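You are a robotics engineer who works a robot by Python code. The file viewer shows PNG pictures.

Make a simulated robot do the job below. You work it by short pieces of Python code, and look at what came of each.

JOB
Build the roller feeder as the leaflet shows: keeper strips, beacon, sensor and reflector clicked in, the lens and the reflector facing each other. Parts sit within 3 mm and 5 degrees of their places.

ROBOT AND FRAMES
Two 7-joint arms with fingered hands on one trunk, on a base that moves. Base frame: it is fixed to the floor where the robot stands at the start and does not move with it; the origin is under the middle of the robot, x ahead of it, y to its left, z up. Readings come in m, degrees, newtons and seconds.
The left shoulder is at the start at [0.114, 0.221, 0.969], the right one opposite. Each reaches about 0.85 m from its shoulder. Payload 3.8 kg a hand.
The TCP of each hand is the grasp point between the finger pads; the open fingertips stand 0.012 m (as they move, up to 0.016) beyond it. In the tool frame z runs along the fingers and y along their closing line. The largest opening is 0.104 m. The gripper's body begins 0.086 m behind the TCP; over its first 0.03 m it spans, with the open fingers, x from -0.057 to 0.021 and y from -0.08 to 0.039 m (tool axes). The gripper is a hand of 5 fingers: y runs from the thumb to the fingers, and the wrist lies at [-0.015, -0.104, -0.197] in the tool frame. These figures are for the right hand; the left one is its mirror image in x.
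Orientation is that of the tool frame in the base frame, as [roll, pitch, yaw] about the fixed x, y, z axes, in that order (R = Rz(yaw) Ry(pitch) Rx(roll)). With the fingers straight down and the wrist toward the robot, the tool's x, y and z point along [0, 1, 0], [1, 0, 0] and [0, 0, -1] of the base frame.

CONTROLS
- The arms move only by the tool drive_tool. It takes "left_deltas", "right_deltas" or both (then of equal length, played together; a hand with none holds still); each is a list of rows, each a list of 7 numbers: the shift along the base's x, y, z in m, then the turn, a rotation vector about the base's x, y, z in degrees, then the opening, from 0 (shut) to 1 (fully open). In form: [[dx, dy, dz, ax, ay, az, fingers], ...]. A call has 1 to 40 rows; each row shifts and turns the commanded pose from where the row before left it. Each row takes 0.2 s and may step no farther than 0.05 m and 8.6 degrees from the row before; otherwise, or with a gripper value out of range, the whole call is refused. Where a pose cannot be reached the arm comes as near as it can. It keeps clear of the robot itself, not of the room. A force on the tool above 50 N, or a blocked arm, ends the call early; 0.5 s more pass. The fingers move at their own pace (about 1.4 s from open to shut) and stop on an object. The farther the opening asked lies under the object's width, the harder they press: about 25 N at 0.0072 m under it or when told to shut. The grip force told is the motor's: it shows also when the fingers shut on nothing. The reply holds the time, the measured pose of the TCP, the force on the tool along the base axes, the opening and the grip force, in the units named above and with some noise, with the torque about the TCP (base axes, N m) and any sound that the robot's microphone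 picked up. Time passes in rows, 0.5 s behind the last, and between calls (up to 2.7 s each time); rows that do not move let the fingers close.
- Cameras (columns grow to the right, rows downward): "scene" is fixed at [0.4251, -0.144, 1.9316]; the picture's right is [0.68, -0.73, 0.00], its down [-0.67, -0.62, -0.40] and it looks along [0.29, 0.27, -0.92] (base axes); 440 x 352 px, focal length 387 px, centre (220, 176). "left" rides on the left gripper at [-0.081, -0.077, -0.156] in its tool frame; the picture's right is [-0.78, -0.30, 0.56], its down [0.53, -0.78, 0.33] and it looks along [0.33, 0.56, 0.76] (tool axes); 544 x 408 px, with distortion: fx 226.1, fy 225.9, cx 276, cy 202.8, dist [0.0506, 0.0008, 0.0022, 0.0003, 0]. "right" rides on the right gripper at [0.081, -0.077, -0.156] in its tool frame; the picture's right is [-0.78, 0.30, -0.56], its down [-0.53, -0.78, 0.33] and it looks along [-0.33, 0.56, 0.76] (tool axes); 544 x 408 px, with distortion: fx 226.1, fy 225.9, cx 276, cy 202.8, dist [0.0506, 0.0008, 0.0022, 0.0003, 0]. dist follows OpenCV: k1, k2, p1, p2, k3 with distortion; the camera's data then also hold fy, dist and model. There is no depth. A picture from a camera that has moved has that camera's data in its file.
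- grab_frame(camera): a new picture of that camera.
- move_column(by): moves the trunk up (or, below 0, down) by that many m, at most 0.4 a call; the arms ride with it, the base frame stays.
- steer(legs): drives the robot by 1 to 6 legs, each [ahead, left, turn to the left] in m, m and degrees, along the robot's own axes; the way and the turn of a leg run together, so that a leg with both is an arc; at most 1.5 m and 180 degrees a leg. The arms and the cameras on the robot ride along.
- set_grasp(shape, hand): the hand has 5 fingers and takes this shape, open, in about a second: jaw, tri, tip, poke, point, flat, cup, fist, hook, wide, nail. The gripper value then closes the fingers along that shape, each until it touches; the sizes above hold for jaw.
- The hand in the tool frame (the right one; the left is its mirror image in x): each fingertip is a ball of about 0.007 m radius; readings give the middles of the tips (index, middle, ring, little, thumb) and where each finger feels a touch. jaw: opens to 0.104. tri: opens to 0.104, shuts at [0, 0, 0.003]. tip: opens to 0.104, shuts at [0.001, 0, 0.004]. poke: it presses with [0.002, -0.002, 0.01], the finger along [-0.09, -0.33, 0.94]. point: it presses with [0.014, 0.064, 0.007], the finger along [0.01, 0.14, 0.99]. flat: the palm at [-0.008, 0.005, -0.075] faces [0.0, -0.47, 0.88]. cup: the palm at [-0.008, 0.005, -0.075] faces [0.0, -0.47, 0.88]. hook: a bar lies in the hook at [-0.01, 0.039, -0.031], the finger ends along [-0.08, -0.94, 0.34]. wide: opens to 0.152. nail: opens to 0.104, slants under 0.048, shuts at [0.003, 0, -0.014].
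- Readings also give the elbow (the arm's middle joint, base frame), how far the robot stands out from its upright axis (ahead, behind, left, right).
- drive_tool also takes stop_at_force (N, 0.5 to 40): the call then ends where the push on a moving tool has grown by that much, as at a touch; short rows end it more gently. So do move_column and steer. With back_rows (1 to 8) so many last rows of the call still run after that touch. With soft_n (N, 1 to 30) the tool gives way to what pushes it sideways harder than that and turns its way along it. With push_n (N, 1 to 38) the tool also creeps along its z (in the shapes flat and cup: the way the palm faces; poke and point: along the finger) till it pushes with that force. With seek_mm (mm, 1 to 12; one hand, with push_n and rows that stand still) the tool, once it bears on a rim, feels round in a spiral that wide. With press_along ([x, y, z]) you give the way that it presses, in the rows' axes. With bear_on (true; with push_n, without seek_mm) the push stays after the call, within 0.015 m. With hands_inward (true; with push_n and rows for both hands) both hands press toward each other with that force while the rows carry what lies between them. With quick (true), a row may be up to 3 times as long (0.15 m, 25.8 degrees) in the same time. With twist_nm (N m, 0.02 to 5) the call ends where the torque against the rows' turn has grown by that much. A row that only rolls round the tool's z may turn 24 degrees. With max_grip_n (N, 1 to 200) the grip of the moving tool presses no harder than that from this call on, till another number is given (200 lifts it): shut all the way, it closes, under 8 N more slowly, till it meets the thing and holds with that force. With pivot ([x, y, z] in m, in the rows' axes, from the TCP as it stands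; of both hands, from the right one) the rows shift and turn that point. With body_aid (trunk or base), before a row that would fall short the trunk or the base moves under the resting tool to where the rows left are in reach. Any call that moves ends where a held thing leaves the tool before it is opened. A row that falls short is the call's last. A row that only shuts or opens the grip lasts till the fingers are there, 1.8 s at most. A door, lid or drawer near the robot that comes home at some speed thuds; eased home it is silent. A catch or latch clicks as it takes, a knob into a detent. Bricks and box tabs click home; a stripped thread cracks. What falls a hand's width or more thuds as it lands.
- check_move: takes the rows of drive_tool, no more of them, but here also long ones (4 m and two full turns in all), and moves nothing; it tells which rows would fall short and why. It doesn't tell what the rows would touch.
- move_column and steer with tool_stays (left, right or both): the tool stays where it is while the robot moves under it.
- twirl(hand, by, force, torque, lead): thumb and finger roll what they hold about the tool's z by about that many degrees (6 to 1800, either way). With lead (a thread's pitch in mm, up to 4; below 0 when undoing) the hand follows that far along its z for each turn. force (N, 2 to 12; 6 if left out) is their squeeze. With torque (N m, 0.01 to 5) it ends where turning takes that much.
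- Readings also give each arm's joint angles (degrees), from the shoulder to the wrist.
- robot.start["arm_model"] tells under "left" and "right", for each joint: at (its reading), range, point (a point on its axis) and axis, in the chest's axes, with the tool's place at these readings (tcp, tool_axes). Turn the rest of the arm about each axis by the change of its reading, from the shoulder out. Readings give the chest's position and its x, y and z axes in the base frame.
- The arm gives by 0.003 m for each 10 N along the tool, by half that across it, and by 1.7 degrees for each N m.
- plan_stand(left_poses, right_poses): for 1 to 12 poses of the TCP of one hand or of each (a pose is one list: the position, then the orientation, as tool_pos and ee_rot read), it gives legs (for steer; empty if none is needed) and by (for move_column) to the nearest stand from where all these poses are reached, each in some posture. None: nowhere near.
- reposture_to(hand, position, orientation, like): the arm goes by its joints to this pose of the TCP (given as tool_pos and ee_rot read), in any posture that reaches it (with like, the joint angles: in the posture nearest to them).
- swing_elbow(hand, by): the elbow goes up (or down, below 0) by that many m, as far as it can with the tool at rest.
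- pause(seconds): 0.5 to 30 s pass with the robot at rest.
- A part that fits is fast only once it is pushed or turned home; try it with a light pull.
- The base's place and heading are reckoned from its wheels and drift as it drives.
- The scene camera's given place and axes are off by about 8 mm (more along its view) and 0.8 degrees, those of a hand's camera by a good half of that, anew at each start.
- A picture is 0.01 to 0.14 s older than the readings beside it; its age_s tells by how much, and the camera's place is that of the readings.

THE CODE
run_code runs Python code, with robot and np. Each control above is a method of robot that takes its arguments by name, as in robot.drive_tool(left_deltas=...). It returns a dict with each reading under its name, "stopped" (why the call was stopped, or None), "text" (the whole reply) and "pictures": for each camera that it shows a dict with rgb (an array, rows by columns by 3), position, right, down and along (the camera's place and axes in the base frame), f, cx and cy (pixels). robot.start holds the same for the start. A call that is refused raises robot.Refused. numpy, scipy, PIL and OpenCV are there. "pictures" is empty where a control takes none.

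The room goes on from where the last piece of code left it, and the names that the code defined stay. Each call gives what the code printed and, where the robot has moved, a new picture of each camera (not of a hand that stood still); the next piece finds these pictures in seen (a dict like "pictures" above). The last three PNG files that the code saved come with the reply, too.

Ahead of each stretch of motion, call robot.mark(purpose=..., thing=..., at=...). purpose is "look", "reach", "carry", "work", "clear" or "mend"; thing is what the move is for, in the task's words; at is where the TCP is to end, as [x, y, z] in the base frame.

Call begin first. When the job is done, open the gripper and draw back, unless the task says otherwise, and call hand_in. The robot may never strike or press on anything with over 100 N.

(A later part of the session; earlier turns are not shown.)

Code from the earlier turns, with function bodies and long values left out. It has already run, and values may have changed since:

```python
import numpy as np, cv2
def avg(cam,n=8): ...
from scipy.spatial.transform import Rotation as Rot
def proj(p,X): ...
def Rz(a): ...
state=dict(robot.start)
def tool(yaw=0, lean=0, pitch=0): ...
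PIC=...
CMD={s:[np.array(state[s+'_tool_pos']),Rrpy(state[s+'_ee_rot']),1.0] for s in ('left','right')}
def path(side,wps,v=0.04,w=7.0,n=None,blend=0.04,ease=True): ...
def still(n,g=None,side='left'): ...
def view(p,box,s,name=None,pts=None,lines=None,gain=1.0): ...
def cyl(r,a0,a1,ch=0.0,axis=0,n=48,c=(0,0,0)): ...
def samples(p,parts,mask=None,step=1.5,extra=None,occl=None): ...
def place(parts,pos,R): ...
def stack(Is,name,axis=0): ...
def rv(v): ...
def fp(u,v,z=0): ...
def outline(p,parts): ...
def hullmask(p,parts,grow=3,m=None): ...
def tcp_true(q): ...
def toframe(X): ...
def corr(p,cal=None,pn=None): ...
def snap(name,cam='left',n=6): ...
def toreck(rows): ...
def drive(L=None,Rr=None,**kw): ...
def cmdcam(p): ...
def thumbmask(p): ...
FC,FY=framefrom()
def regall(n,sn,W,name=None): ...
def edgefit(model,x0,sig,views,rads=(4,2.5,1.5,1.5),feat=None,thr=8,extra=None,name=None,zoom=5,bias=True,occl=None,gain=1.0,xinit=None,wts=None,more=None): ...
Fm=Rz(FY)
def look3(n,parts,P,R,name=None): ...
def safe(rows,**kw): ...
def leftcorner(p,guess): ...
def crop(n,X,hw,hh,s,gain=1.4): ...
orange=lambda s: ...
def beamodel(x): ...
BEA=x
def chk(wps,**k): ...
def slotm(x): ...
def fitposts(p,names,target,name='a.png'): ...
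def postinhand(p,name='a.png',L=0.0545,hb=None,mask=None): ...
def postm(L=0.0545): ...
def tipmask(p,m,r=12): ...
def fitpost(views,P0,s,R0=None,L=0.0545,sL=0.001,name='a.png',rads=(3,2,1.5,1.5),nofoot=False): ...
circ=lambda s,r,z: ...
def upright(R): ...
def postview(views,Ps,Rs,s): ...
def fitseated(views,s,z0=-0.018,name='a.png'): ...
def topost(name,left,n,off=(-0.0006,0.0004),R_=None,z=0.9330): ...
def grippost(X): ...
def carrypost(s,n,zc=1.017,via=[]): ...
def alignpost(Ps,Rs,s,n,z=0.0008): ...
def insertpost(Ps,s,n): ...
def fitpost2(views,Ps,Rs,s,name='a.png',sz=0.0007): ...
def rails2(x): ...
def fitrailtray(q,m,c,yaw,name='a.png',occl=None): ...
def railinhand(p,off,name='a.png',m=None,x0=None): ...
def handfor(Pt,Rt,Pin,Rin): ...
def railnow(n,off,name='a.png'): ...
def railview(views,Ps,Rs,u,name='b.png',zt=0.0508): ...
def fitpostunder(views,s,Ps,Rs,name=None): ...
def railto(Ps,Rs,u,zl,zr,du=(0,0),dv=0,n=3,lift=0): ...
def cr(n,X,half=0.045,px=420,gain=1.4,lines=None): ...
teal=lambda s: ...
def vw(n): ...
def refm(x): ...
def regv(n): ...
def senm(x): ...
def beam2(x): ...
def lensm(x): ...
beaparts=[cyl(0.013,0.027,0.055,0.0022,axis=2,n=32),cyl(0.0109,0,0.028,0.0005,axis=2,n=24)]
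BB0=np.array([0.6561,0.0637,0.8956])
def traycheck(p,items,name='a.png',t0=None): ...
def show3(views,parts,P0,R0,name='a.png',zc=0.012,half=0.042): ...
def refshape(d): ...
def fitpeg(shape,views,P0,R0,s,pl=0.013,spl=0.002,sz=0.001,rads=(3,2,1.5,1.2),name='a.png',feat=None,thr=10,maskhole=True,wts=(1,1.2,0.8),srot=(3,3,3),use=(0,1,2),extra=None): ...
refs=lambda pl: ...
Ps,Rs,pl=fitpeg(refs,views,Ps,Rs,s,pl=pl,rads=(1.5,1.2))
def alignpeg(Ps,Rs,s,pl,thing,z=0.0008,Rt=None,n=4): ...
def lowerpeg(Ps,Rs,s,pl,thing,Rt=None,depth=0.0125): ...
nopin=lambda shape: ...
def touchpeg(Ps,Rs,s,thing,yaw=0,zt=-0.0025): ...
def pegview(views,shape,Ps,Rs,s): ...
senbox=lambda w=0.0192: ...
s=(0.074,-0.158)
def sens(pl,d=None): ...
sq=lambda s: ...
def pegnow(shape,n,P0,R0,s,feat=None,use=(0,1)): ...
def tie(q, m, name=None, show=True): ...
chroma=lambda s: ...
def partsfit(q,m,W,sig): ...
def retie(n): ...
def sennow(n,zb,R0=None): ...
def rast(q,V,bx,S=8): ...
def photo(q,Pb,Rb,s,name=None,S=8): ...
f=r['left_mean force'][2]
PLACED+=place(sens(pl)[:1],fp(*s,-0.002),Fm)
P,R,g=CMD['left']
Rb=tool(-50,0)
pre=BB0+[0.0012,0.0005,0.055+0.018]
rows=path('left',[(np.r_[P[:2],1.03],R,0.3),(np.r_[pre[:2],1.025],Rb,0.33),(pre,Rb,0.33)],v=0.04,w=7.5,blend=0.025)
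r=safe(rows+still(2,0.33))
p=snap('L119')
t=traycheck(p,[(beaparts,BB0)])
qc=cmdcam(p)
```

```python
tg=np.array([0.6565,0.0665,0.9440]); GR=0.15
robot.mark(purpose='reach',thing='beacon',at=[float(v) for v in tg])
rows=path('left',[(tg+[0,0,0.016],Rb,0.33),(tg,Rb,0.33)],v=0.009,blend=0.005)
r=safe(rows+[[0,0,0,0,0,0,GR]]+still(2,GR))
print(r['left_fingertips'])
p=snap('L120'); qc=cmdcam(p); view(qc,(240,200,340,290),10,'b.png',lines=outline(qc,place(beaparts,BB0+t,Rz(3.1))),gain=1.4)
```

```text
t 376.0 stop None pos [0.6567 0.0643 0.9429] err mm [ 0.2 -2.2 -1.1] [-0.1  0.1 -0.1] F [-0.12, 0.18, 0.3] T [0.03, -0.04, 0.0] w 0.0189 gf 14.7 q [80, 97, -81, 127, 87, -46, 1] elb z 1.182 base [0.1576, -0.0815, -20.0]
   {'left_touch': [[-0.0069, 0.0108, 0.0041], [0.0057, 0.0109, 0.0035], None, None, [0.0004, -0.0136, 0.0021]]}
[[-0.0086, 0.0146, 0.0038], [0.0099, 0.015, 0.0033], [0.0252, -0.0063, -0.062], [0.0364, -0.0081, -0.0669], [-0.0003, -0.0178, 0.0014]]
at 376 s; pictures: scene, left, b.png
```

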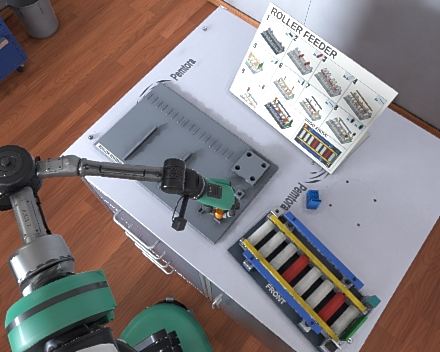

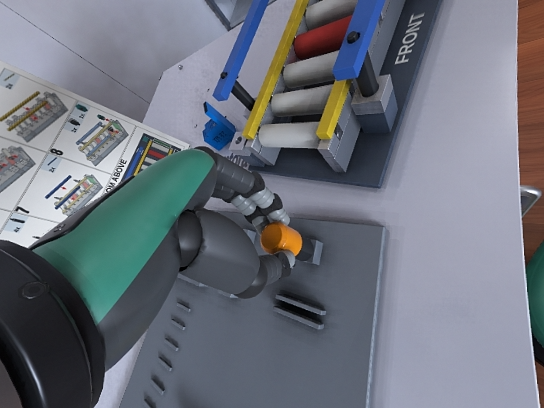

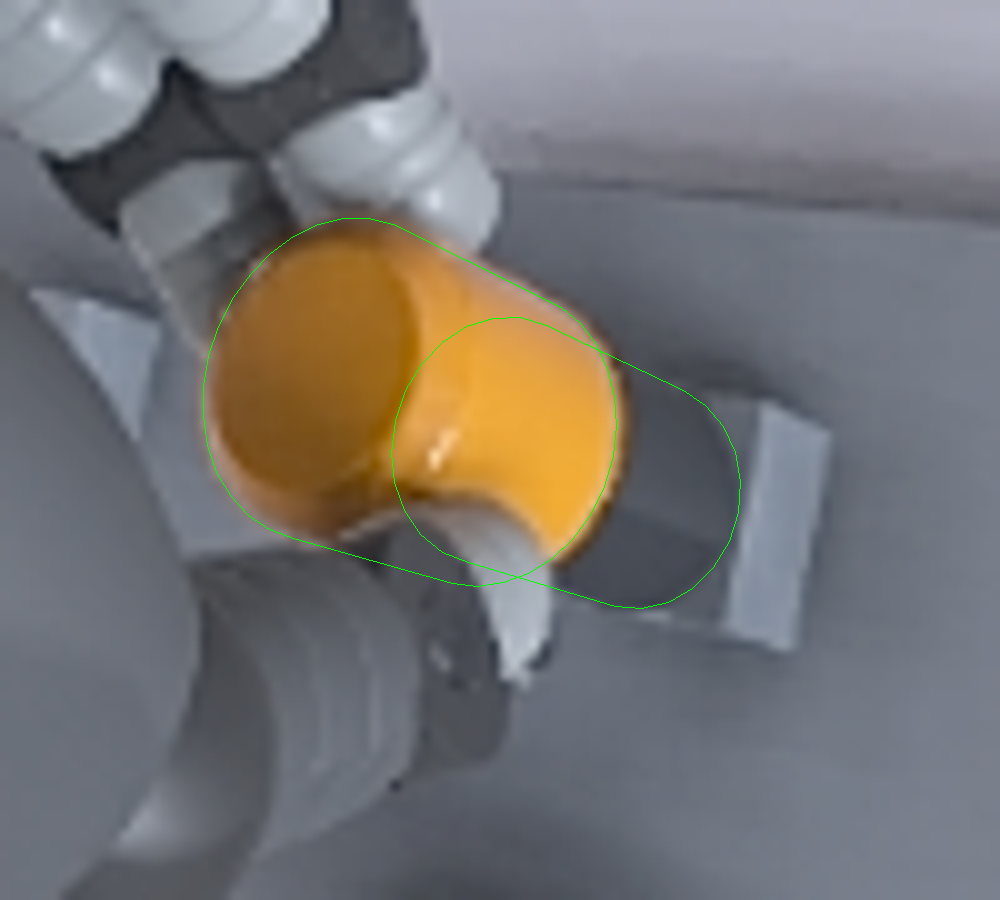

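```python
import inspect
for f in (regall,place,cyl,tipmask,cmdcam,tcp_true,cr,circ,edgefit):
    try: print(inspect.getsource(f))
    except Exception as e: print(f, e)
print([ (p.min(0).round(4),p.max(0).round(4)) for p in beaparts])
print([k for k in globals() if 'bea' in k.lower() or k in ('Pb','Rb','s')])
q=snap('L121',n=4); qs=avg('scene',2); qr=avg('right',4)
from PIL import Image
Image.fromarray(q['rgb'].astype('uint8')).resize((1088,816)).save('a.png')
Image.fromarray(qs['rgb'].astype('uint8')).resize((1100,880)).save('b.png')
Image.fromarray(qr['rgb'].astype('uint8')).resize((1088,816)).save('c.png')
```

```text
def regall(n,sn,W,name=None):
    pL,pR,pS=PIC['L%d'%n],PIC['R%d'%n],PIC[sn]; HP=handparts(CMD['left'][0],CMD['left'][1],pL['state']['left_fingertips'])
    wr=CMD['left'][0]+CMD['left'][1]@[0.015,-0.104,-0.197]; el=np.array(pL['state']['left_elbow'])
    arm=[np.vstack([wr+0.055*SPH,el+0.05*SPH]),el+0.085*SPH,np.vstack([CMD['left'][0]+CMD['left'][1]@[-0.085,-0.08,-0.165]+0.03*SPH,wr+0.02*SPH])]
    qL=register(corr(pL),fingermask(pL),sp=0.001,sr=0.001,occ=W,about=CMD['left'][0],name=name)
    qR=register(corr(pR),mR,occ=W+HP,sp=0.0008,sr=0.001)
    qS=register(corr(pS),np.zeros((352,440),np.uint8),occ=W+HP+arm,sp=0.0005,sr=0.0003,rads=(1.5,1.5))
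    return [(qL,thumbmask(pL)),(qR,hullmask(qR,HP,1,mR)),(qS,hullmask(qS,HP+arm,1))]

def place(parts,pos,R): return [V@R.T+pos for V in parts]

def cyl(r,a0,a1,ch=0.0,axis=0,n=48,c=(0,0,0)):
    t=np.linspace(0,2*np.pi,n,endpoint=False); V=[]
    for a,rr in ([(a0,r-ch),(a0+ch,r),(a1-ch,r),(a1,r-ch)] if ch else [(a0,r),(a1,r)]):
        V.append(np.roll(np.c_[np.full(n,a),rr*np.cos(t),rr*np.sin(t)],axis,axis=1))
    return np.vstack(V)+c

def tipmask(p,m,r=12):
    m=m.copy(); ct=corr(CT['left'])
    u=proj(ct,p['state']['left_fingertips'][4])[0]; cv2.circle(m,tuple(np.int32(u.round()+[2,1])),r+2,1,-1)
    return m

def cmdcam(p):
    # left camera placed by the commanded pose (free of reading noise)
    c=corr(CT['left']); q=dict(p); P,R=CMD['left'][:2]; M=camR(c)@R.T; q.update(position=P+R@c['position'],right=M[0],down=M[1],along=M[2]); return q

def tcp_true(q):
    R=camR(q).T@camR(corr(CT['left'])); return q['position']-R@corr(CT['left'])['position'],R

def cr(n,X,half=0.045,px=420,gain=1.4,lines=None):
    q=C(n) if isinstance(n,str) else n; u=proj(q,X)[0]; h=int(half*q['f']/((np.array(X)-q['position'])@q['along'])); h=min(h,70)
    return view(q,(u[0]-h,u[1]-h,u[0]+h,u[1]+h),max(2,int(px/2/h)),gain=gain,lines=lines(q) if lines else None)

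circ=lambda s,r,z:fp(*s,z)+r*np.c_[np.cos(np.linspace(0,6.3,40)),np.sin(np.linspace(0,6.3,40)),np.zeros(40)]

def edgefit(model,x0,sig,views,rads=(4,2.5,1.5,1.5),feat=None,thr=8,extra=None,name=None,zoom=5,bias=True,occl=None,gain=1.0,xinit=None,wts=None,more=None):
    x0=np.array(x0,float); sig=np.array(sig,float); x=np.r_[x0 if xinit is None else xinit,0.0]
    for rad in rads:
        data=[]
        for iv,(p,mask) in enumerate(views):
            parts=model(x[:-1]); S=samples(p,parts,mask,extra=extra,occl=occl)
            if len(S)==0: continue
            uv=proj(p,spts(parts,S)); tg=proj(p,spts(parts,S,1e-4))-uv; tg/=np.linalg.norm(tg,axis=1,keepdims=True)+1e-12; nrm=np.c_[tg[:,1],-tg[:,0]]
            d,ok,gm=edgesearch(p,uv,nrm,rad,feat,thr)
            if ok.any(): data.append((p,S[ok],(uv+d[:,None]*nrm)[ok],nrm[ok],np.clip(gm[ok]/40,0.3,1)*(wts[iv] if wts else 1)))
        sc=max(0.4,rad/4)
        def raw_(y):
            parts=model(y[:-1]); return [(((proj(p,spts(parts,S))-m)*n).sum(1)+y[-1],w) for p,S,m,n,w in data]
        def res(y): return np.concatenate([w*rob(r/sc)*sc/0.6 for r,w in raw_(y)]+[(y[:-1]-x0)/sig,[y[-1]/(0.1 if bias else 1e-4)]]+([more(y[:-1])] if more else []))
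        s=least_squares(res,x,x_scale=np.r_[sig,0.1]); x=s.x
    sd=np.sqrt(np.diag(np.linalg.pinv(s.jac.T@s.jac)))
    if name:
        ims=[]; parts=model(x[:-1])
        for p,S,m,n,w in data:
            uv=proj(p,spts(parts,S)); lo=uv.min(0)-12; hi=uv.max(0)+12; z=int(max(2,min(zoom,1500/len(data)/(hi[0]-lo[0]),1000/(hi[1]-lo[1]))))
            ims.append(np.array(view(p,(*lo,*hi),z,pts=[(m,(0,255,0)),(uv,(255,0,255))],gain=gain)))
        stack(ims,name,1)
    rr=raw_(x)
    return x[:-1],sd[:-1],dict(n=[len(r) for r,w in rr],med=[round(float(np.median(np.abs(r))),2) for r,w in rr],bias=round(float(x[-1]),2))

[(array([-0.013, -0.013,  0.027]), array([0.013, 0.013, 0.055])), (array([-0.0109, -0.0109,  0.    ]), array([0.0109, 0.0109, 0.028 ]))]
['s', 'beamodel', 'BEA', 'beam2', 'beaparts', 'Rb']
at 376 s; pictures: a.png, b.png, c.png
```

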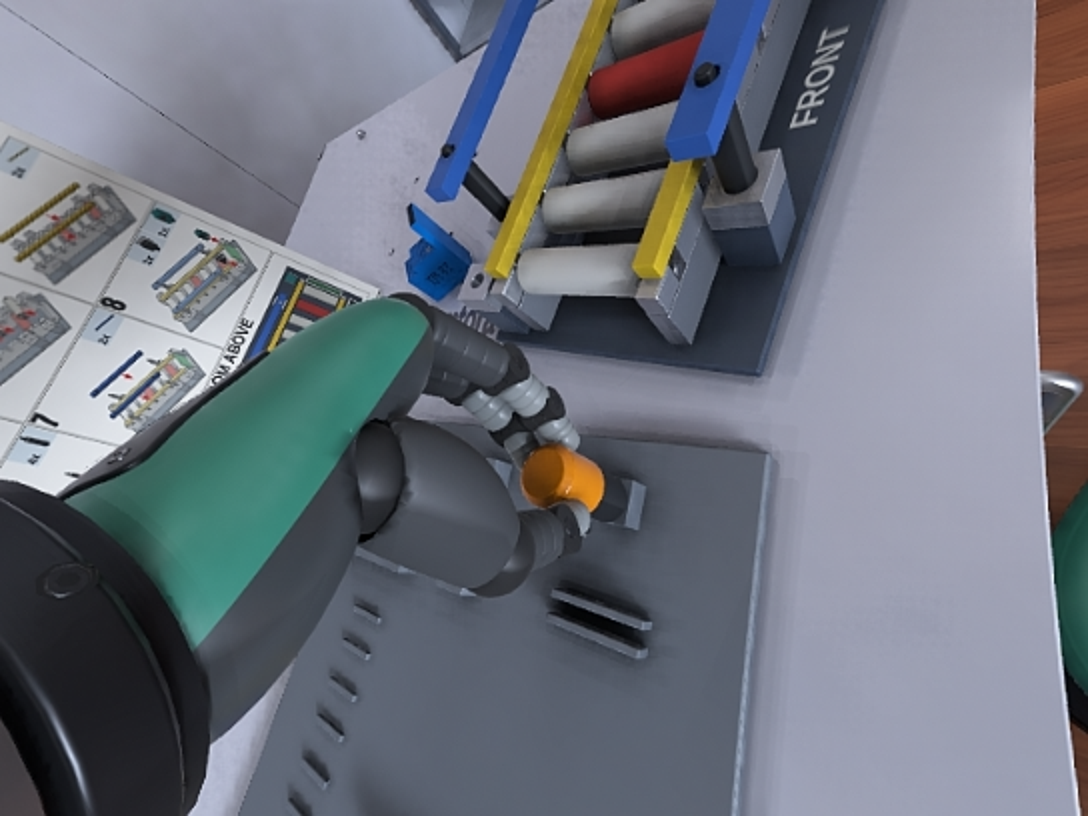

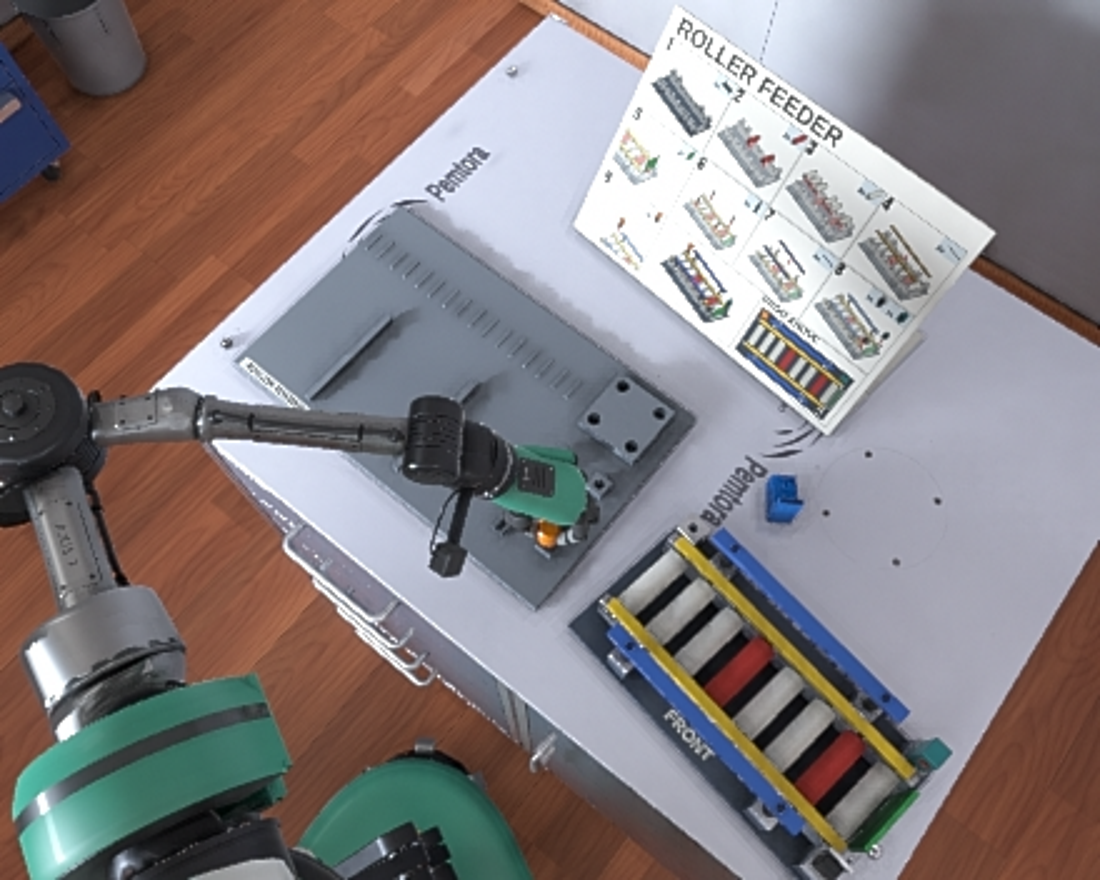

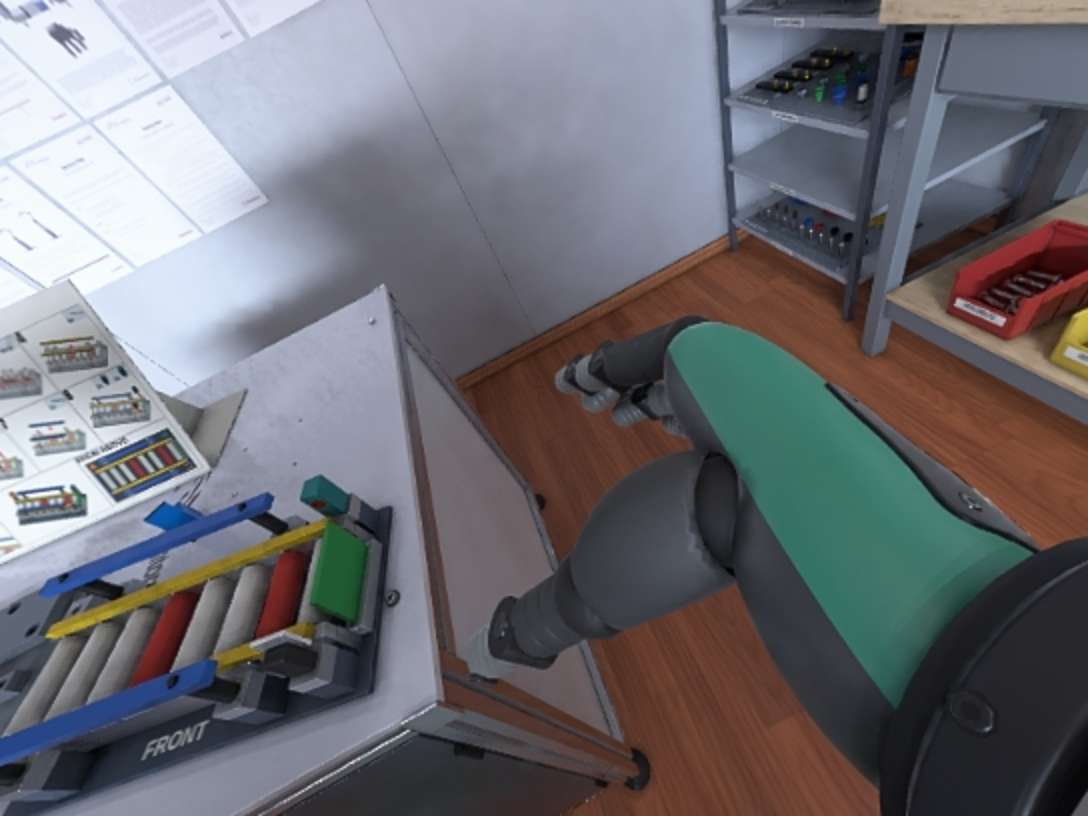

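```python
s=(0.074,0.160)
beashape=lambda pl:beaparts+[cyl(0.0048,-pl,0.001,0.0005,axis=2,n=20)]
p0=CMD['left'][0].copy(); Rn=tool(FY,0)
offb=np.array([0,0.0012,0.0475])   # beacon base in tool frame
Ph=fp(*s,-0.002+0.0127+0.009)-Rn@offb
print(Ph)
rows=path('left',[(p0+[0,0,0.022],Rb,GR)],v=0.008,ease=False,n=3)
sv=[CMD['left'][0].copy(),CMD['left'][1].copy(),CMD['left'][2]]
CMD['left'][0]=p0+[0,0,0.022]
rows+=path('left',[(p0+[0,0,0.075],Rb,GR),(np.r_[Ph[:2],Ph[2]+0.025],Rn,GR),(Ph,Rn,GR)],v=0.025,w=6,blend=0.04)
CMD['left'][0]=sv[0]
rows+=still(2)
print(len(rows)); print(np.round(rows,4)[:,:6])
print(robot.check_move(left_deltas=toreck(rows))['text'][:300])
```

```text
[ 0.7651 -0.0469  0.9973]
17
[[ 0.      0.      0.0073  0.     -0.      0.    ]
 [ 0.      0.      0.0073  0.     -0.      0.    ]
 [ 0.      0.      0.0073  0.     -0.      0.    ]
 [ 0.      0.      0.0079  0.      0.      0.    ]
 [ 0.      0.      0.016   0.     -0.      0.    ]
 [ 0.0058 -0.006   0.0214  0.      0.      2.365 ]
 [ 0.0139 -0.0146  0.0076  0.      0.      5.7148]
 [ 0.014  -0.0146  0.0011  0.      0.      5.7409]
 [ 0.014  -0.0146  0.0004  0.      0.      5.7409]
 [ 0.014  -0.0146  0.0004  0.      0.      5.7409]
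 [ 0.014  -0.0146  0.0004  0.      0.      5.7409]
 [ 0.014  -0.0146  0.      0.      0.      5.7409]
 [ 0.014  -0.0146 -0.0035  0.      0.      5.7409]
 [ 0.0048 -0.005  -0.0126  0.      0.      1.956 ]
 [ 0.      0.     -0.0079  0.      0.      0.    ]
 [ 0.      0.      0.      0.      0.      0.    ]
 [ 0.      0.      0.      0.      0.      0.    ]]
every row is in reach
left fingertips at the last pose, as now bent (base frame): [[0.779, -0.058, 0.992], [0.781, -0.04, 0.993], [0.761, -0.022, 1.058], [0.761, -0.011, 1.063], [0.747, -0.046, 0.994]]
at 376 s; pictures: scene
```

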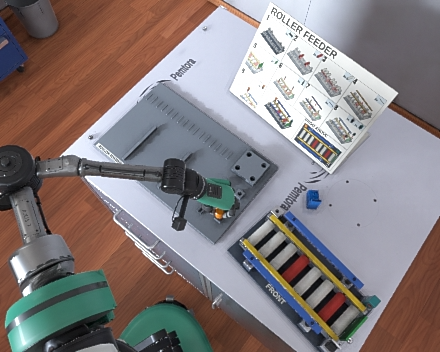

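```python
robot.mark(purpose='carry',thing='beacon',at=[float(v) for v in Ph])
r=drive(rows)
P0=CMD['left'][0]+CMD['left'][1]@offb
views=look3(121,beashape(pl),P0,Fm)
show3(views,beashape(pl),P0,Fm,'a.png',zc=0.018,half=0.048)
show3(views,None,P0,Fm,'b.png',zc=0.018,half=0.048)
```

```text
t 379.9 stop None pos [ 0.7643 -0.0483  0.9944] err mm [-0.8 -1.4 -2.9] [ 0.1 -0.1  0.1] F [0.09, -0.18, -0.43] T [-0.02, -0.02, -0.02] w 0.0182 gf 9.5 q [89, 59, -80, 109, 54, -79, 66] elb z 1.1646 base [0.1576, -0.0815, -20.0]
   {'left_touch': [[-0.0074, 0.0109, 0.0037], [0.0064, 0.0109, 0.0041], None, None, [-0.0014, -0.0127, 0.0025]]}
reg left mm [-0.52  0.51 -0.02] deg [0. 0. 0.] sd [0.42 0.37 0.88] n 77 med 0.51
reg right mm [-0.3  -0.19 -0.31] deg [-0.01  0.01  0.01] sd [0.56 0.66 0.66] n 152 med 0.24
reg scene mm [0. 0. 0.] deg [ 0. -0.  0.] sd [0.49 0.47 0.5 ] n 62 med 0.26
at 380 s; pictures: scene, left, a.png, b.png
```

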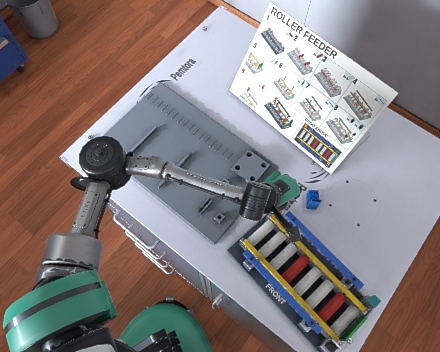

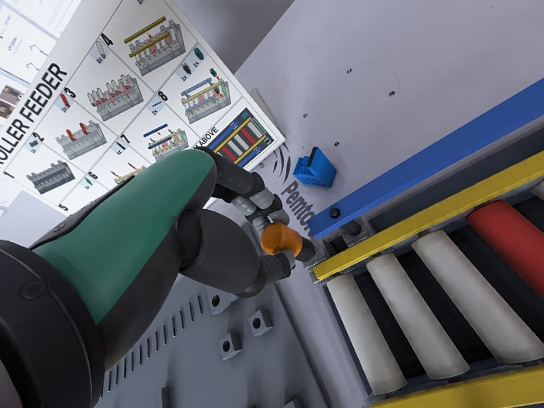

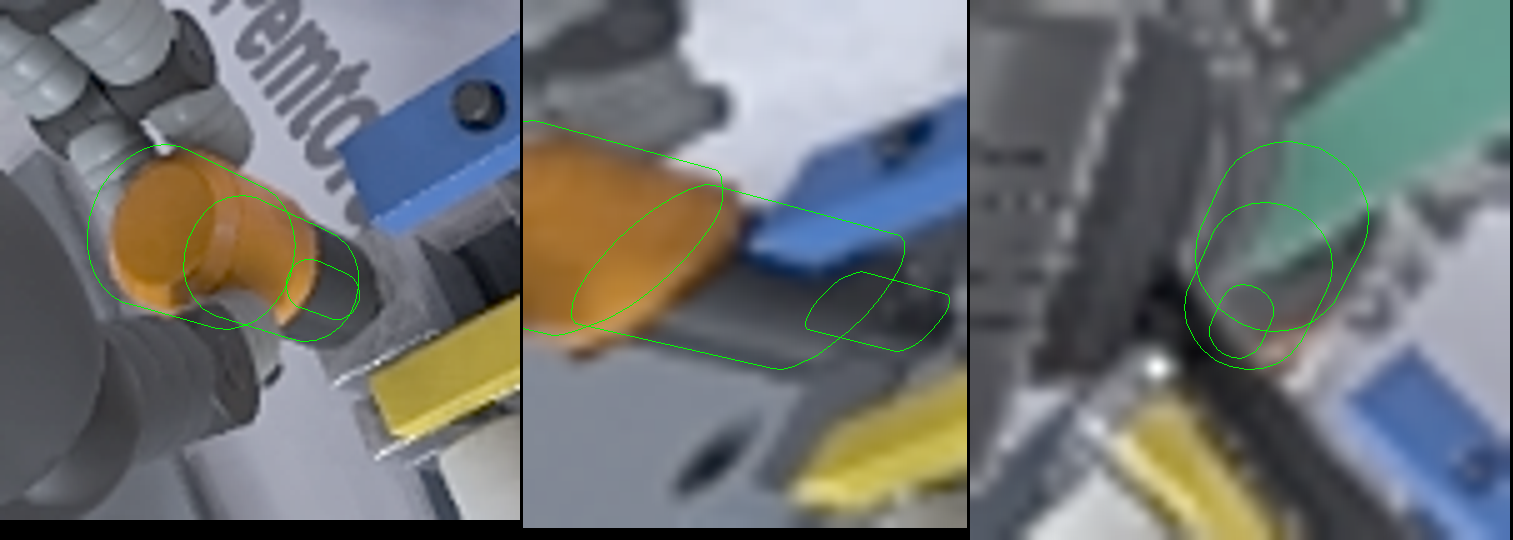

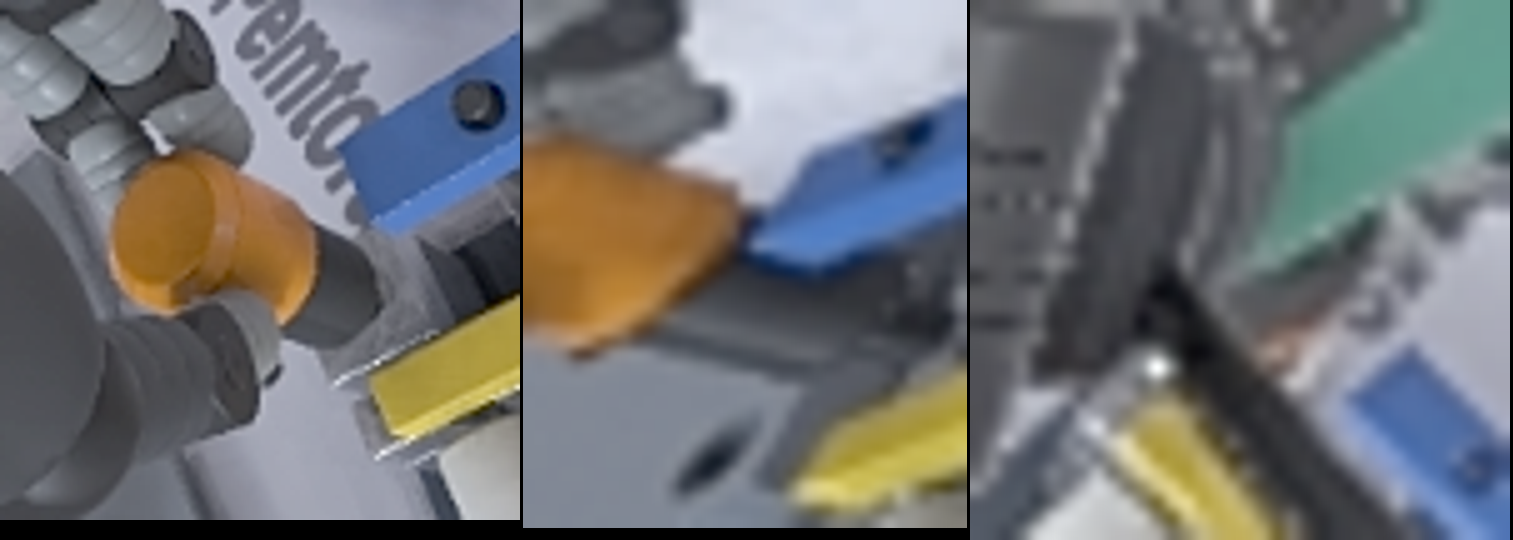

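```python
print(BEA)
stack([cr(views[0][0],P0+[0,0,0.018],half=0.036,px=760,gain=2.0),cr(views[1][0],P0+[0,0,0.012],half=0.06,px=760,gain=2.0)],'a.png',1)
print(views[0][0]['position'],views[1][0]['position'],proj(views[1][0],P0))
print([k for k in PIC if k[-3:] in ('118','119','120','121')])
```

```text
[0.6559 0.0633 0.9502 0.013  0.0281 0.0023]
[ 0.6773 -0.1181  1.1457] [ 0.4069 -0.639   1.2512] [[ 25.95   301.6942]]
['L118', 'R118', 'S_118', 'L119', 'L120', 'L121', 'R121', 'S_121']
at 380 s; pictures: a.png
```

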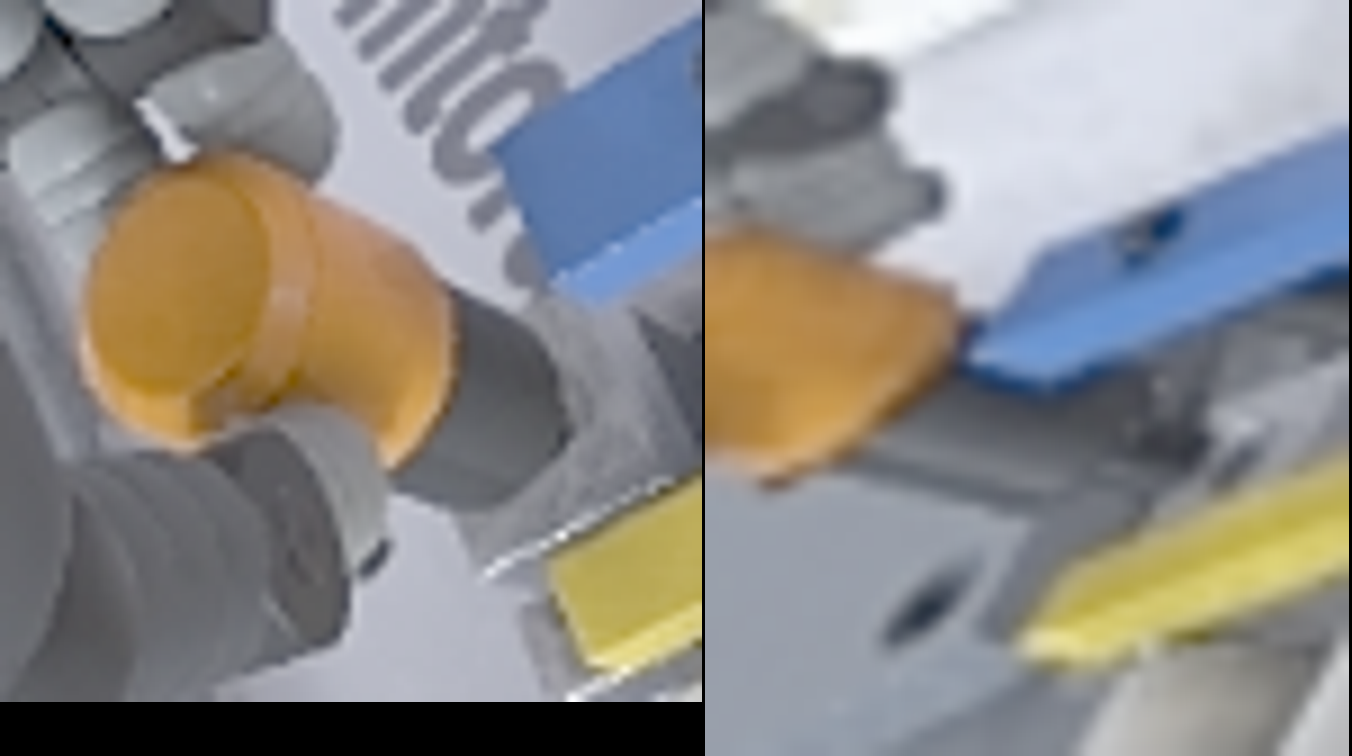

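```python
def bea3(x): # r1,h1,r2,h2,r3,h3
    return [cyl(x[4],x[3]-0.001,x[5],axis=2,n=32),cyl(x[2],x[1],x[3],axis=2,n=32),cyl(x[0],0,x[1]+0.001,axis=2,n=32)]
xs0=[0.0109,0.027,0.013,0.051,0.0095,0.055]
B0=np.array([BEA[0],BEA[1],0.8956])
vs=[]
for k in ('L119','L120'):
    p=PIC[k]; print(k,p['state']['left_tool_pos'],p['state']['left_width'])
    vs.append(corr(p))
stack([cr(q,B0+[0,0,0.028],half=0.04,px=600,gain=1.8,lines=lambda q:outline(q,place(bea3(xs0),B0,np.eye(3)))) for q in vs],'a.png',1)
stack([cr(q,B0+[0,0,0.028],half=0.04,px=600,gain=1.8) for q in vs],'b.png',1)
```

```text
L119 [0.6576, 0.0634, 0.9687] 0.0339
L120 [0.6569, 0.0652, 0.9429] 0.0189
at 380 s; pictures: a.png, b.png
```

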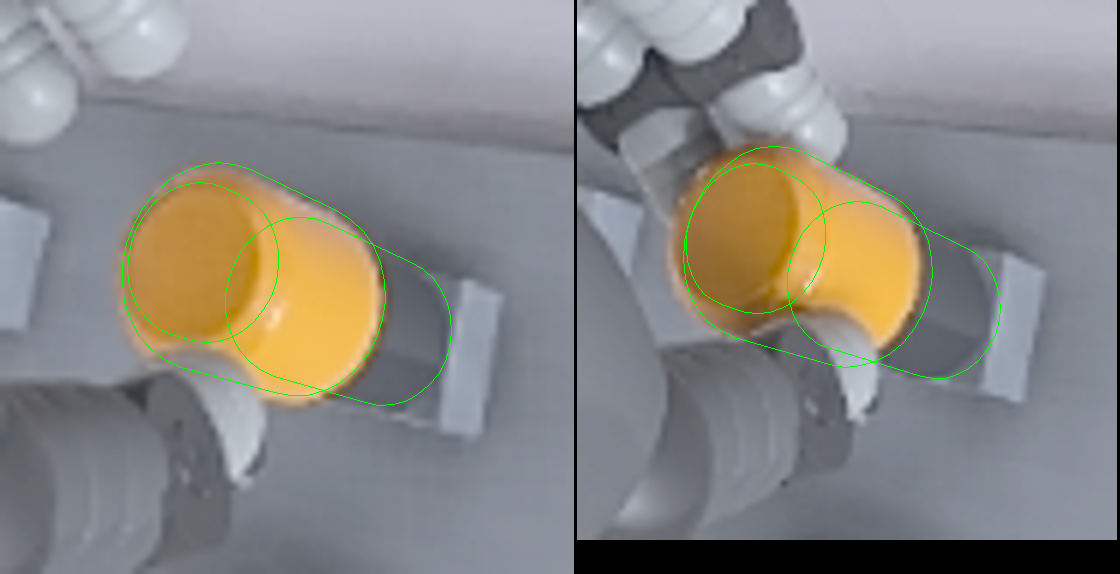

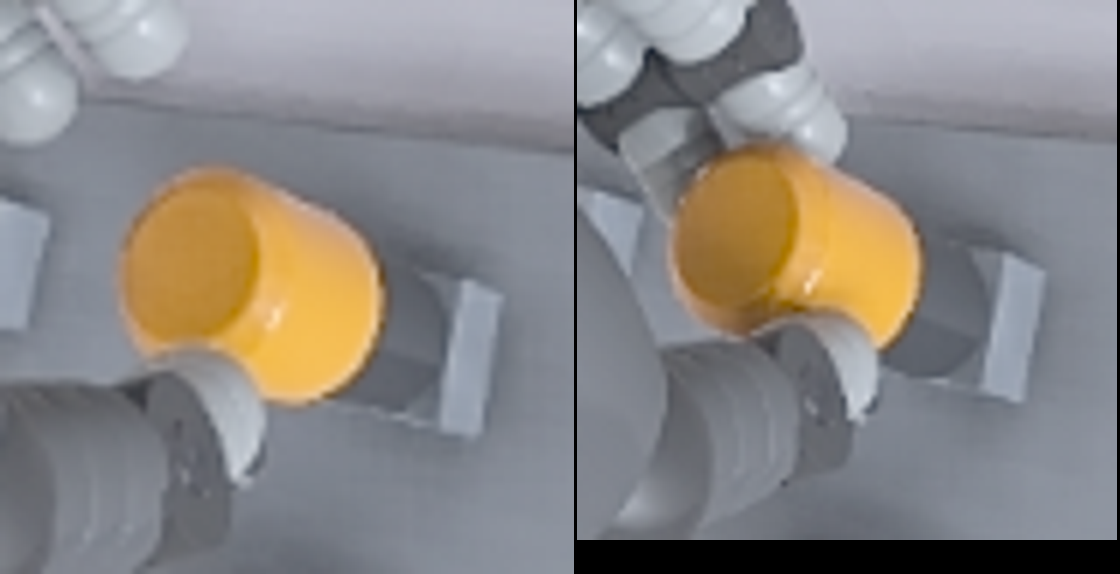

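```python
def prof(pr,n=32):
    t=np.linspace(0,2*np.pi,n,endpoint=False); return np.vstack([np.c_[r*np.cos(t),r*np.sin(t),np.full(n,z)] for r,z in pr])
def bea4(x): # r1,h1,r2,h2,ch
    r1,h1,r2,h2,ch=x
    return [prof([(r2-0.0005,h1),(r2,h1+0.0005),(r2,h2-ch),(r2-0.3*ch,h2-0.3*ch),(r2-ch,h2)]),prof([(r1-0.0005,0),(r1,0.0005),(r1,h1+0.001)])]
xs0=[0.0109,0.027,0.013,0.055,0.004]
topring=[(0,4*32+i,4*32+(i+1)%32) for i in range(32)]
res={}
for k,q in zip(('L119','L120'),vs):
    p=PIC[k]; m=tipmask(p,thumbmask(p),12)
    f=lambda x:place(bea4(x[:5]),B0+x[5:8],rv([x[8],x[9],0]))
    x,sd,info=edgefit(f,xs0+[0,0,0,0,0],[.0005,.002,.0003,.002,.001,.003,.003,.0005,0.3,0.3],[(q,m)],rads=(3,2,1.5,1.2),thr=8,name=('a.png' if k=='L119' else 'b.png'),zoom=10,gain=1.6,extra=topring)
    print(k,(x[:8]*1000).round(2),x[8:].round(2),(sd[:8]*1000).round(2),info); res[k]=x
```

```text
L119 [10.76 27.43 12.91 54.43  1.94 -0.63  0.75 -0.04] [0.1 0. ] [0.29 1.87 0.2  0.87 0.43 0.49 0.22 0.5 ] {'n': [79], 'med': [0.22], 'bias': -0.08}
L120 [10.92 27.5  12.94 56.22  2.99  0.62  0.1   0.02] [0.08 0.04] [0.35 1.87 0.18 0.71 0.24 0.54 0.23 0.49] {'n': [81], 'med': [0.14], 'bias': -0.05}
at 380 s; pictures: a.png, b.png
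```

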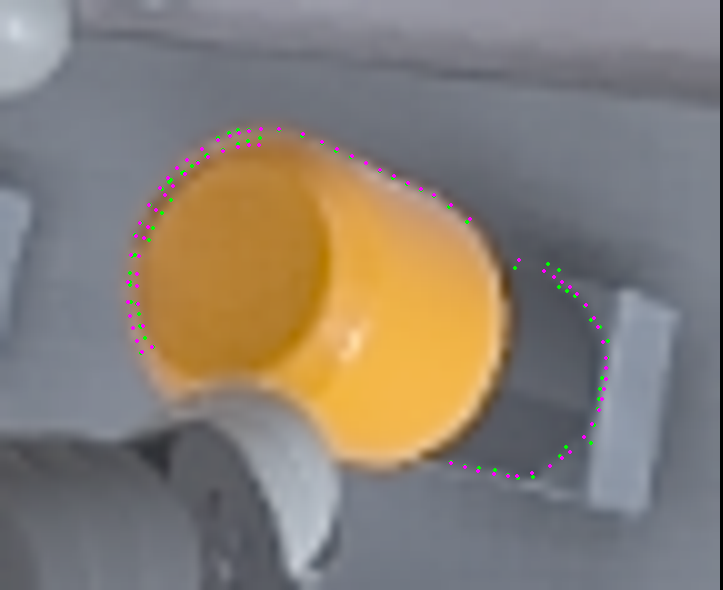

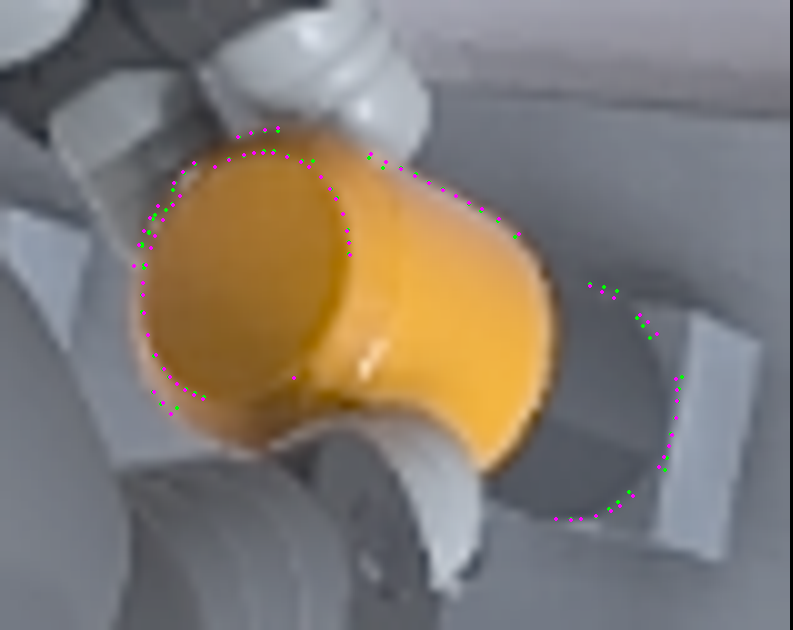

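```python
src=inspect.getsource(samples).replace('def samples','def samples_ord').replace('ok&=~(ins&(S[:,0]!=k))','ok&=~(ins&((S[:,0]>k)|(k>=len(parts))))')
exec(src); samples_std=samples
def bea5(x,pl=None): # r1,h1,r2,h2,r3,h3
    r1,h1,r2,h2,r3,h3=x
    P=[prof([(r3,h2-0.0002),(r3,h3)]),prof([(r2,h1),(r2,h2)]),prof([(r1,0),(r1,h1+0.001)])]
    return P+([cyl(0.0048,-pl,0.001,0.0005,axis=2,n=20)] if pl else [])
capring=[(0,32+i,32+(i+1)%32) for i in range(32)]
qL,mL=views[0]; qR,mRr=views[1]
mL=tipmask(qL,mL,11)
others=[V for k,v in PLACED.items() for V in v] if isinstance(PLACED,dict) else PLACED
print(type(PLACED),len(others))
xs0=[0.011,0.026,0.013,0.052,0.010,0.056]
P1=P0+[-0.0008,-0.0014,-0.0029]
samples=samples_ord
try:
    f=lambda x:place(bea5(x[:6]),P1+Fm@x[6:9],Fm@rv([x[9],x[10],0]))
    x,sd,info=edgefit(f,xs0+[0,0,0,0,0],[.0004,.002,.0002,.002,.001,.002,.002,.002,.001,2,2],[(qL,mL)],rads=(3,2,1.5,1.2),thr=8,name='a.png',zoom=12,gain=1.8,extra=capring)
finally: samples=samples_std
print((x[:9]*1000).round(2),x[9:].round(2),(sd[:9]*1000).round(2),sd[9:].round(2),info)
Ps=P1+Fm@x[6:9]; Rs=Fm@rv([x[9],x[10],0]); print('base',(toframe(Ps)*1000).round(2),'tip',(toframe(Ps-Rs[:,2]*pl)*1000).round(2),'tcp',(toframe(tcp_true(qL)[0])*1000).round(2))
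shp=lambda pl,xx=x[:6].copy():bea5(xx,pl)
pegview(views,shp,Ps,Rs,s)
```

```text
<class 'list'> 32
[11.15 27.17 12.94 54.7  10.11 55.01 -1.07  0.05  0.02] [0.09 1.54] [0.2  0.78 0.14 0.84 0.17 0.89 0.44 0.45 0.92] [0.56 0.63] {'n': [151], 'med': [0.14], 'bias': -0.04}
base [ 72.27 158.58  16.82] tip [ 71.93 158.6    4.11] tcp [ 71.47 157.97  65.71]
at 380 s; pictures: a.png, b.png
```

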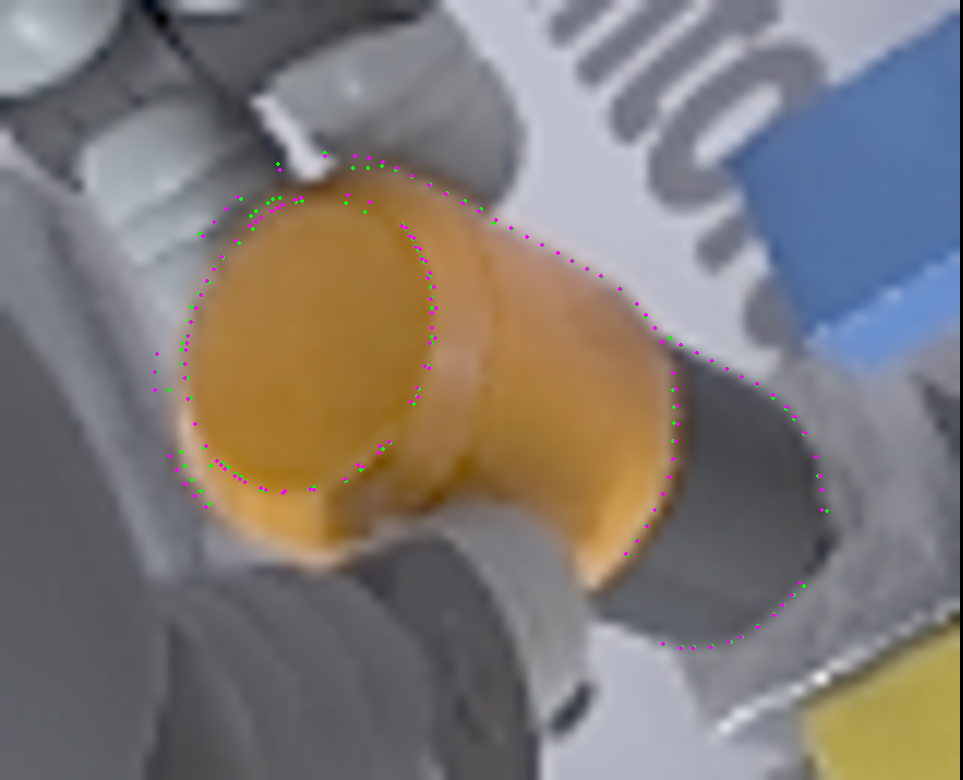

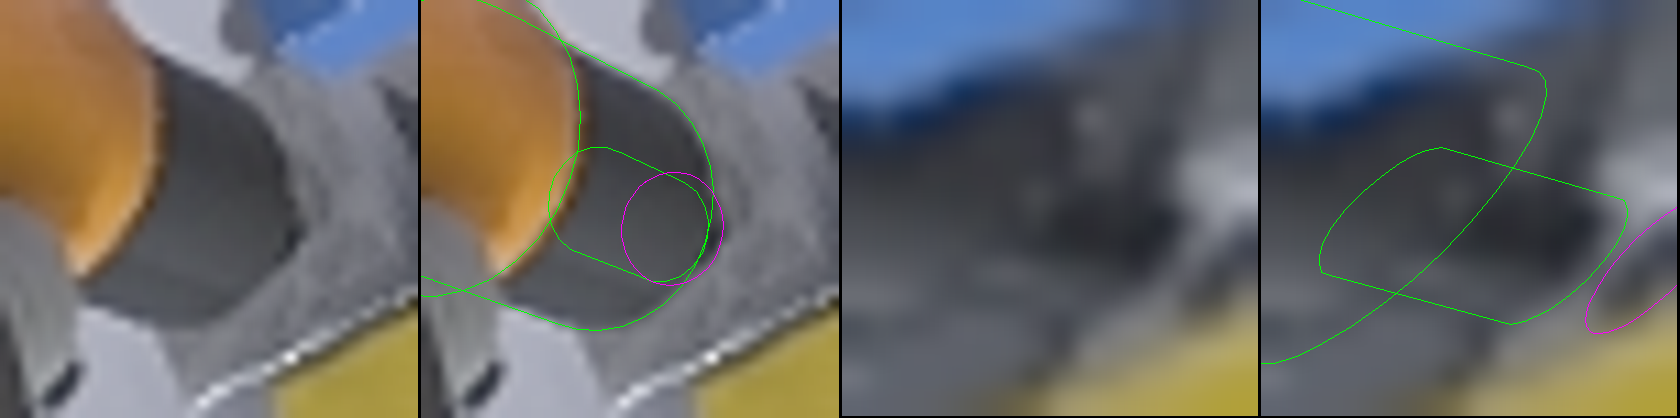

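```python
def bea6(x,pl=None): # r1,h1,r2,h2,r3,h3
    r1,h1,r2,h2,r3,h3=x
    P=[prof([(r2,h1),(r2,h2),(r3,h3)]),prof([(r1,0),(r1,h1+0.001)])]
    return P+([cyl(0.0048,-pl,0.001,0.0008,axis=2,n=20)] if pl else [])
capring=[(0,64+i,64+(i+1)%32) for i in range(32)]
def fitbea(views,P1,R1,xs0,sshape,pin=True,name='a.png',sz=0.002,rads=(2,1.5,1.2,1.2)):
    global samples
    qL,mL=views[0]; qR,mRr=views[1]; mL=tipmask(qL,mL,11)
    mL=hullmask(qL,[cyl(0.0053,-0.0022,-0.0018,axis=2,n=24)+fp(*s,0)],0,mL) if False else mL
    near=[V for V in PLACED if V[:,2].max()>0.975]
    mRr=hullmask(qR,near,1,mRr)
    samples=samples_ord
    try:
        f=lambda x:place(bea6(x[:6],x[11] if pin else None),P1+Fm@x[6:9],R1@rv([x[9],x[10],0]))
        x,sd,info=edgefit(f,list(xs0)+[0,0,0,0,0,pl],list(sshape)+[.002,.002,sz,2,2,0.001],[(qL,mL),(qR,mRr)],rads=rads,thr=7,name=name,zoom=12,gain=1.8,extra=capring,wts=(1,1.2))
    finally: samples=samples_std
    print((x[:9]*1000).round(2),x[9:11].round(2),round(x[11]*1000,2),'sd',(sd[:9]*1000).round(2),sd[9:11].round(2),info)
    Ps=P1+Fm@x[6:9]; Rs=R1@rv([x[9],x[10],0]); print('base',(toframe(Ps)*1000).round(2),'tip',(toframe(Ps-Rs[:,2]*x[11])*1000).round(2),'tilt',Rot.from_matrix(Fm.T@Rs).as_rotvec(degrees=True).round(2),'tcp',(toframe(tcp_true(qL)[0])*1000).round(2))
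    return Ps,Rs,x
Ps2,Rs2,x=fitbea(views,Ps+[-0.0005,-0.0004,0.001],Fm@rv([0,1,0]),[0.011,0.027,0.013,0.052,0.010,0.055],[.0003,.0015,.0002,.0015,.0005,.0015])
shp=lambda pl,xx=x[:6].copy():bea6(xx,pl)
stack([cr(views[1][0],Ps2+[0,0,0.008],half=0.045,px=800,gain=2.2,lines=ln) for ln in (None,lambda q:outline(q,place(shp(x[11]),Ps2,Rs2))+[(proj(q,circ(s,0.0053,-0.002)),(255,0,255))])],'b.png',1)
```

```text
[10.97 27.74 12.97 51.98  9.97 54.91 -0.35 -0.29  0.67] [0.18 0.22] 13.26 sd [0.17 0.59 0.14 0.65 0.16 0.78 0.29 0.33 0.55] [0.55 0.57] {'n': [119, 42], 'med': [0.11, 0.13], 'bias': -0.03}
base [ 71.47 157.84  18.49] tip [ 71.19 157.88   5.23] tilt [ 0.18  1.22 -0.  ] tcp [ 71.47 157.97  65.71]
at 380 s; pictures: a.png, b.png
```

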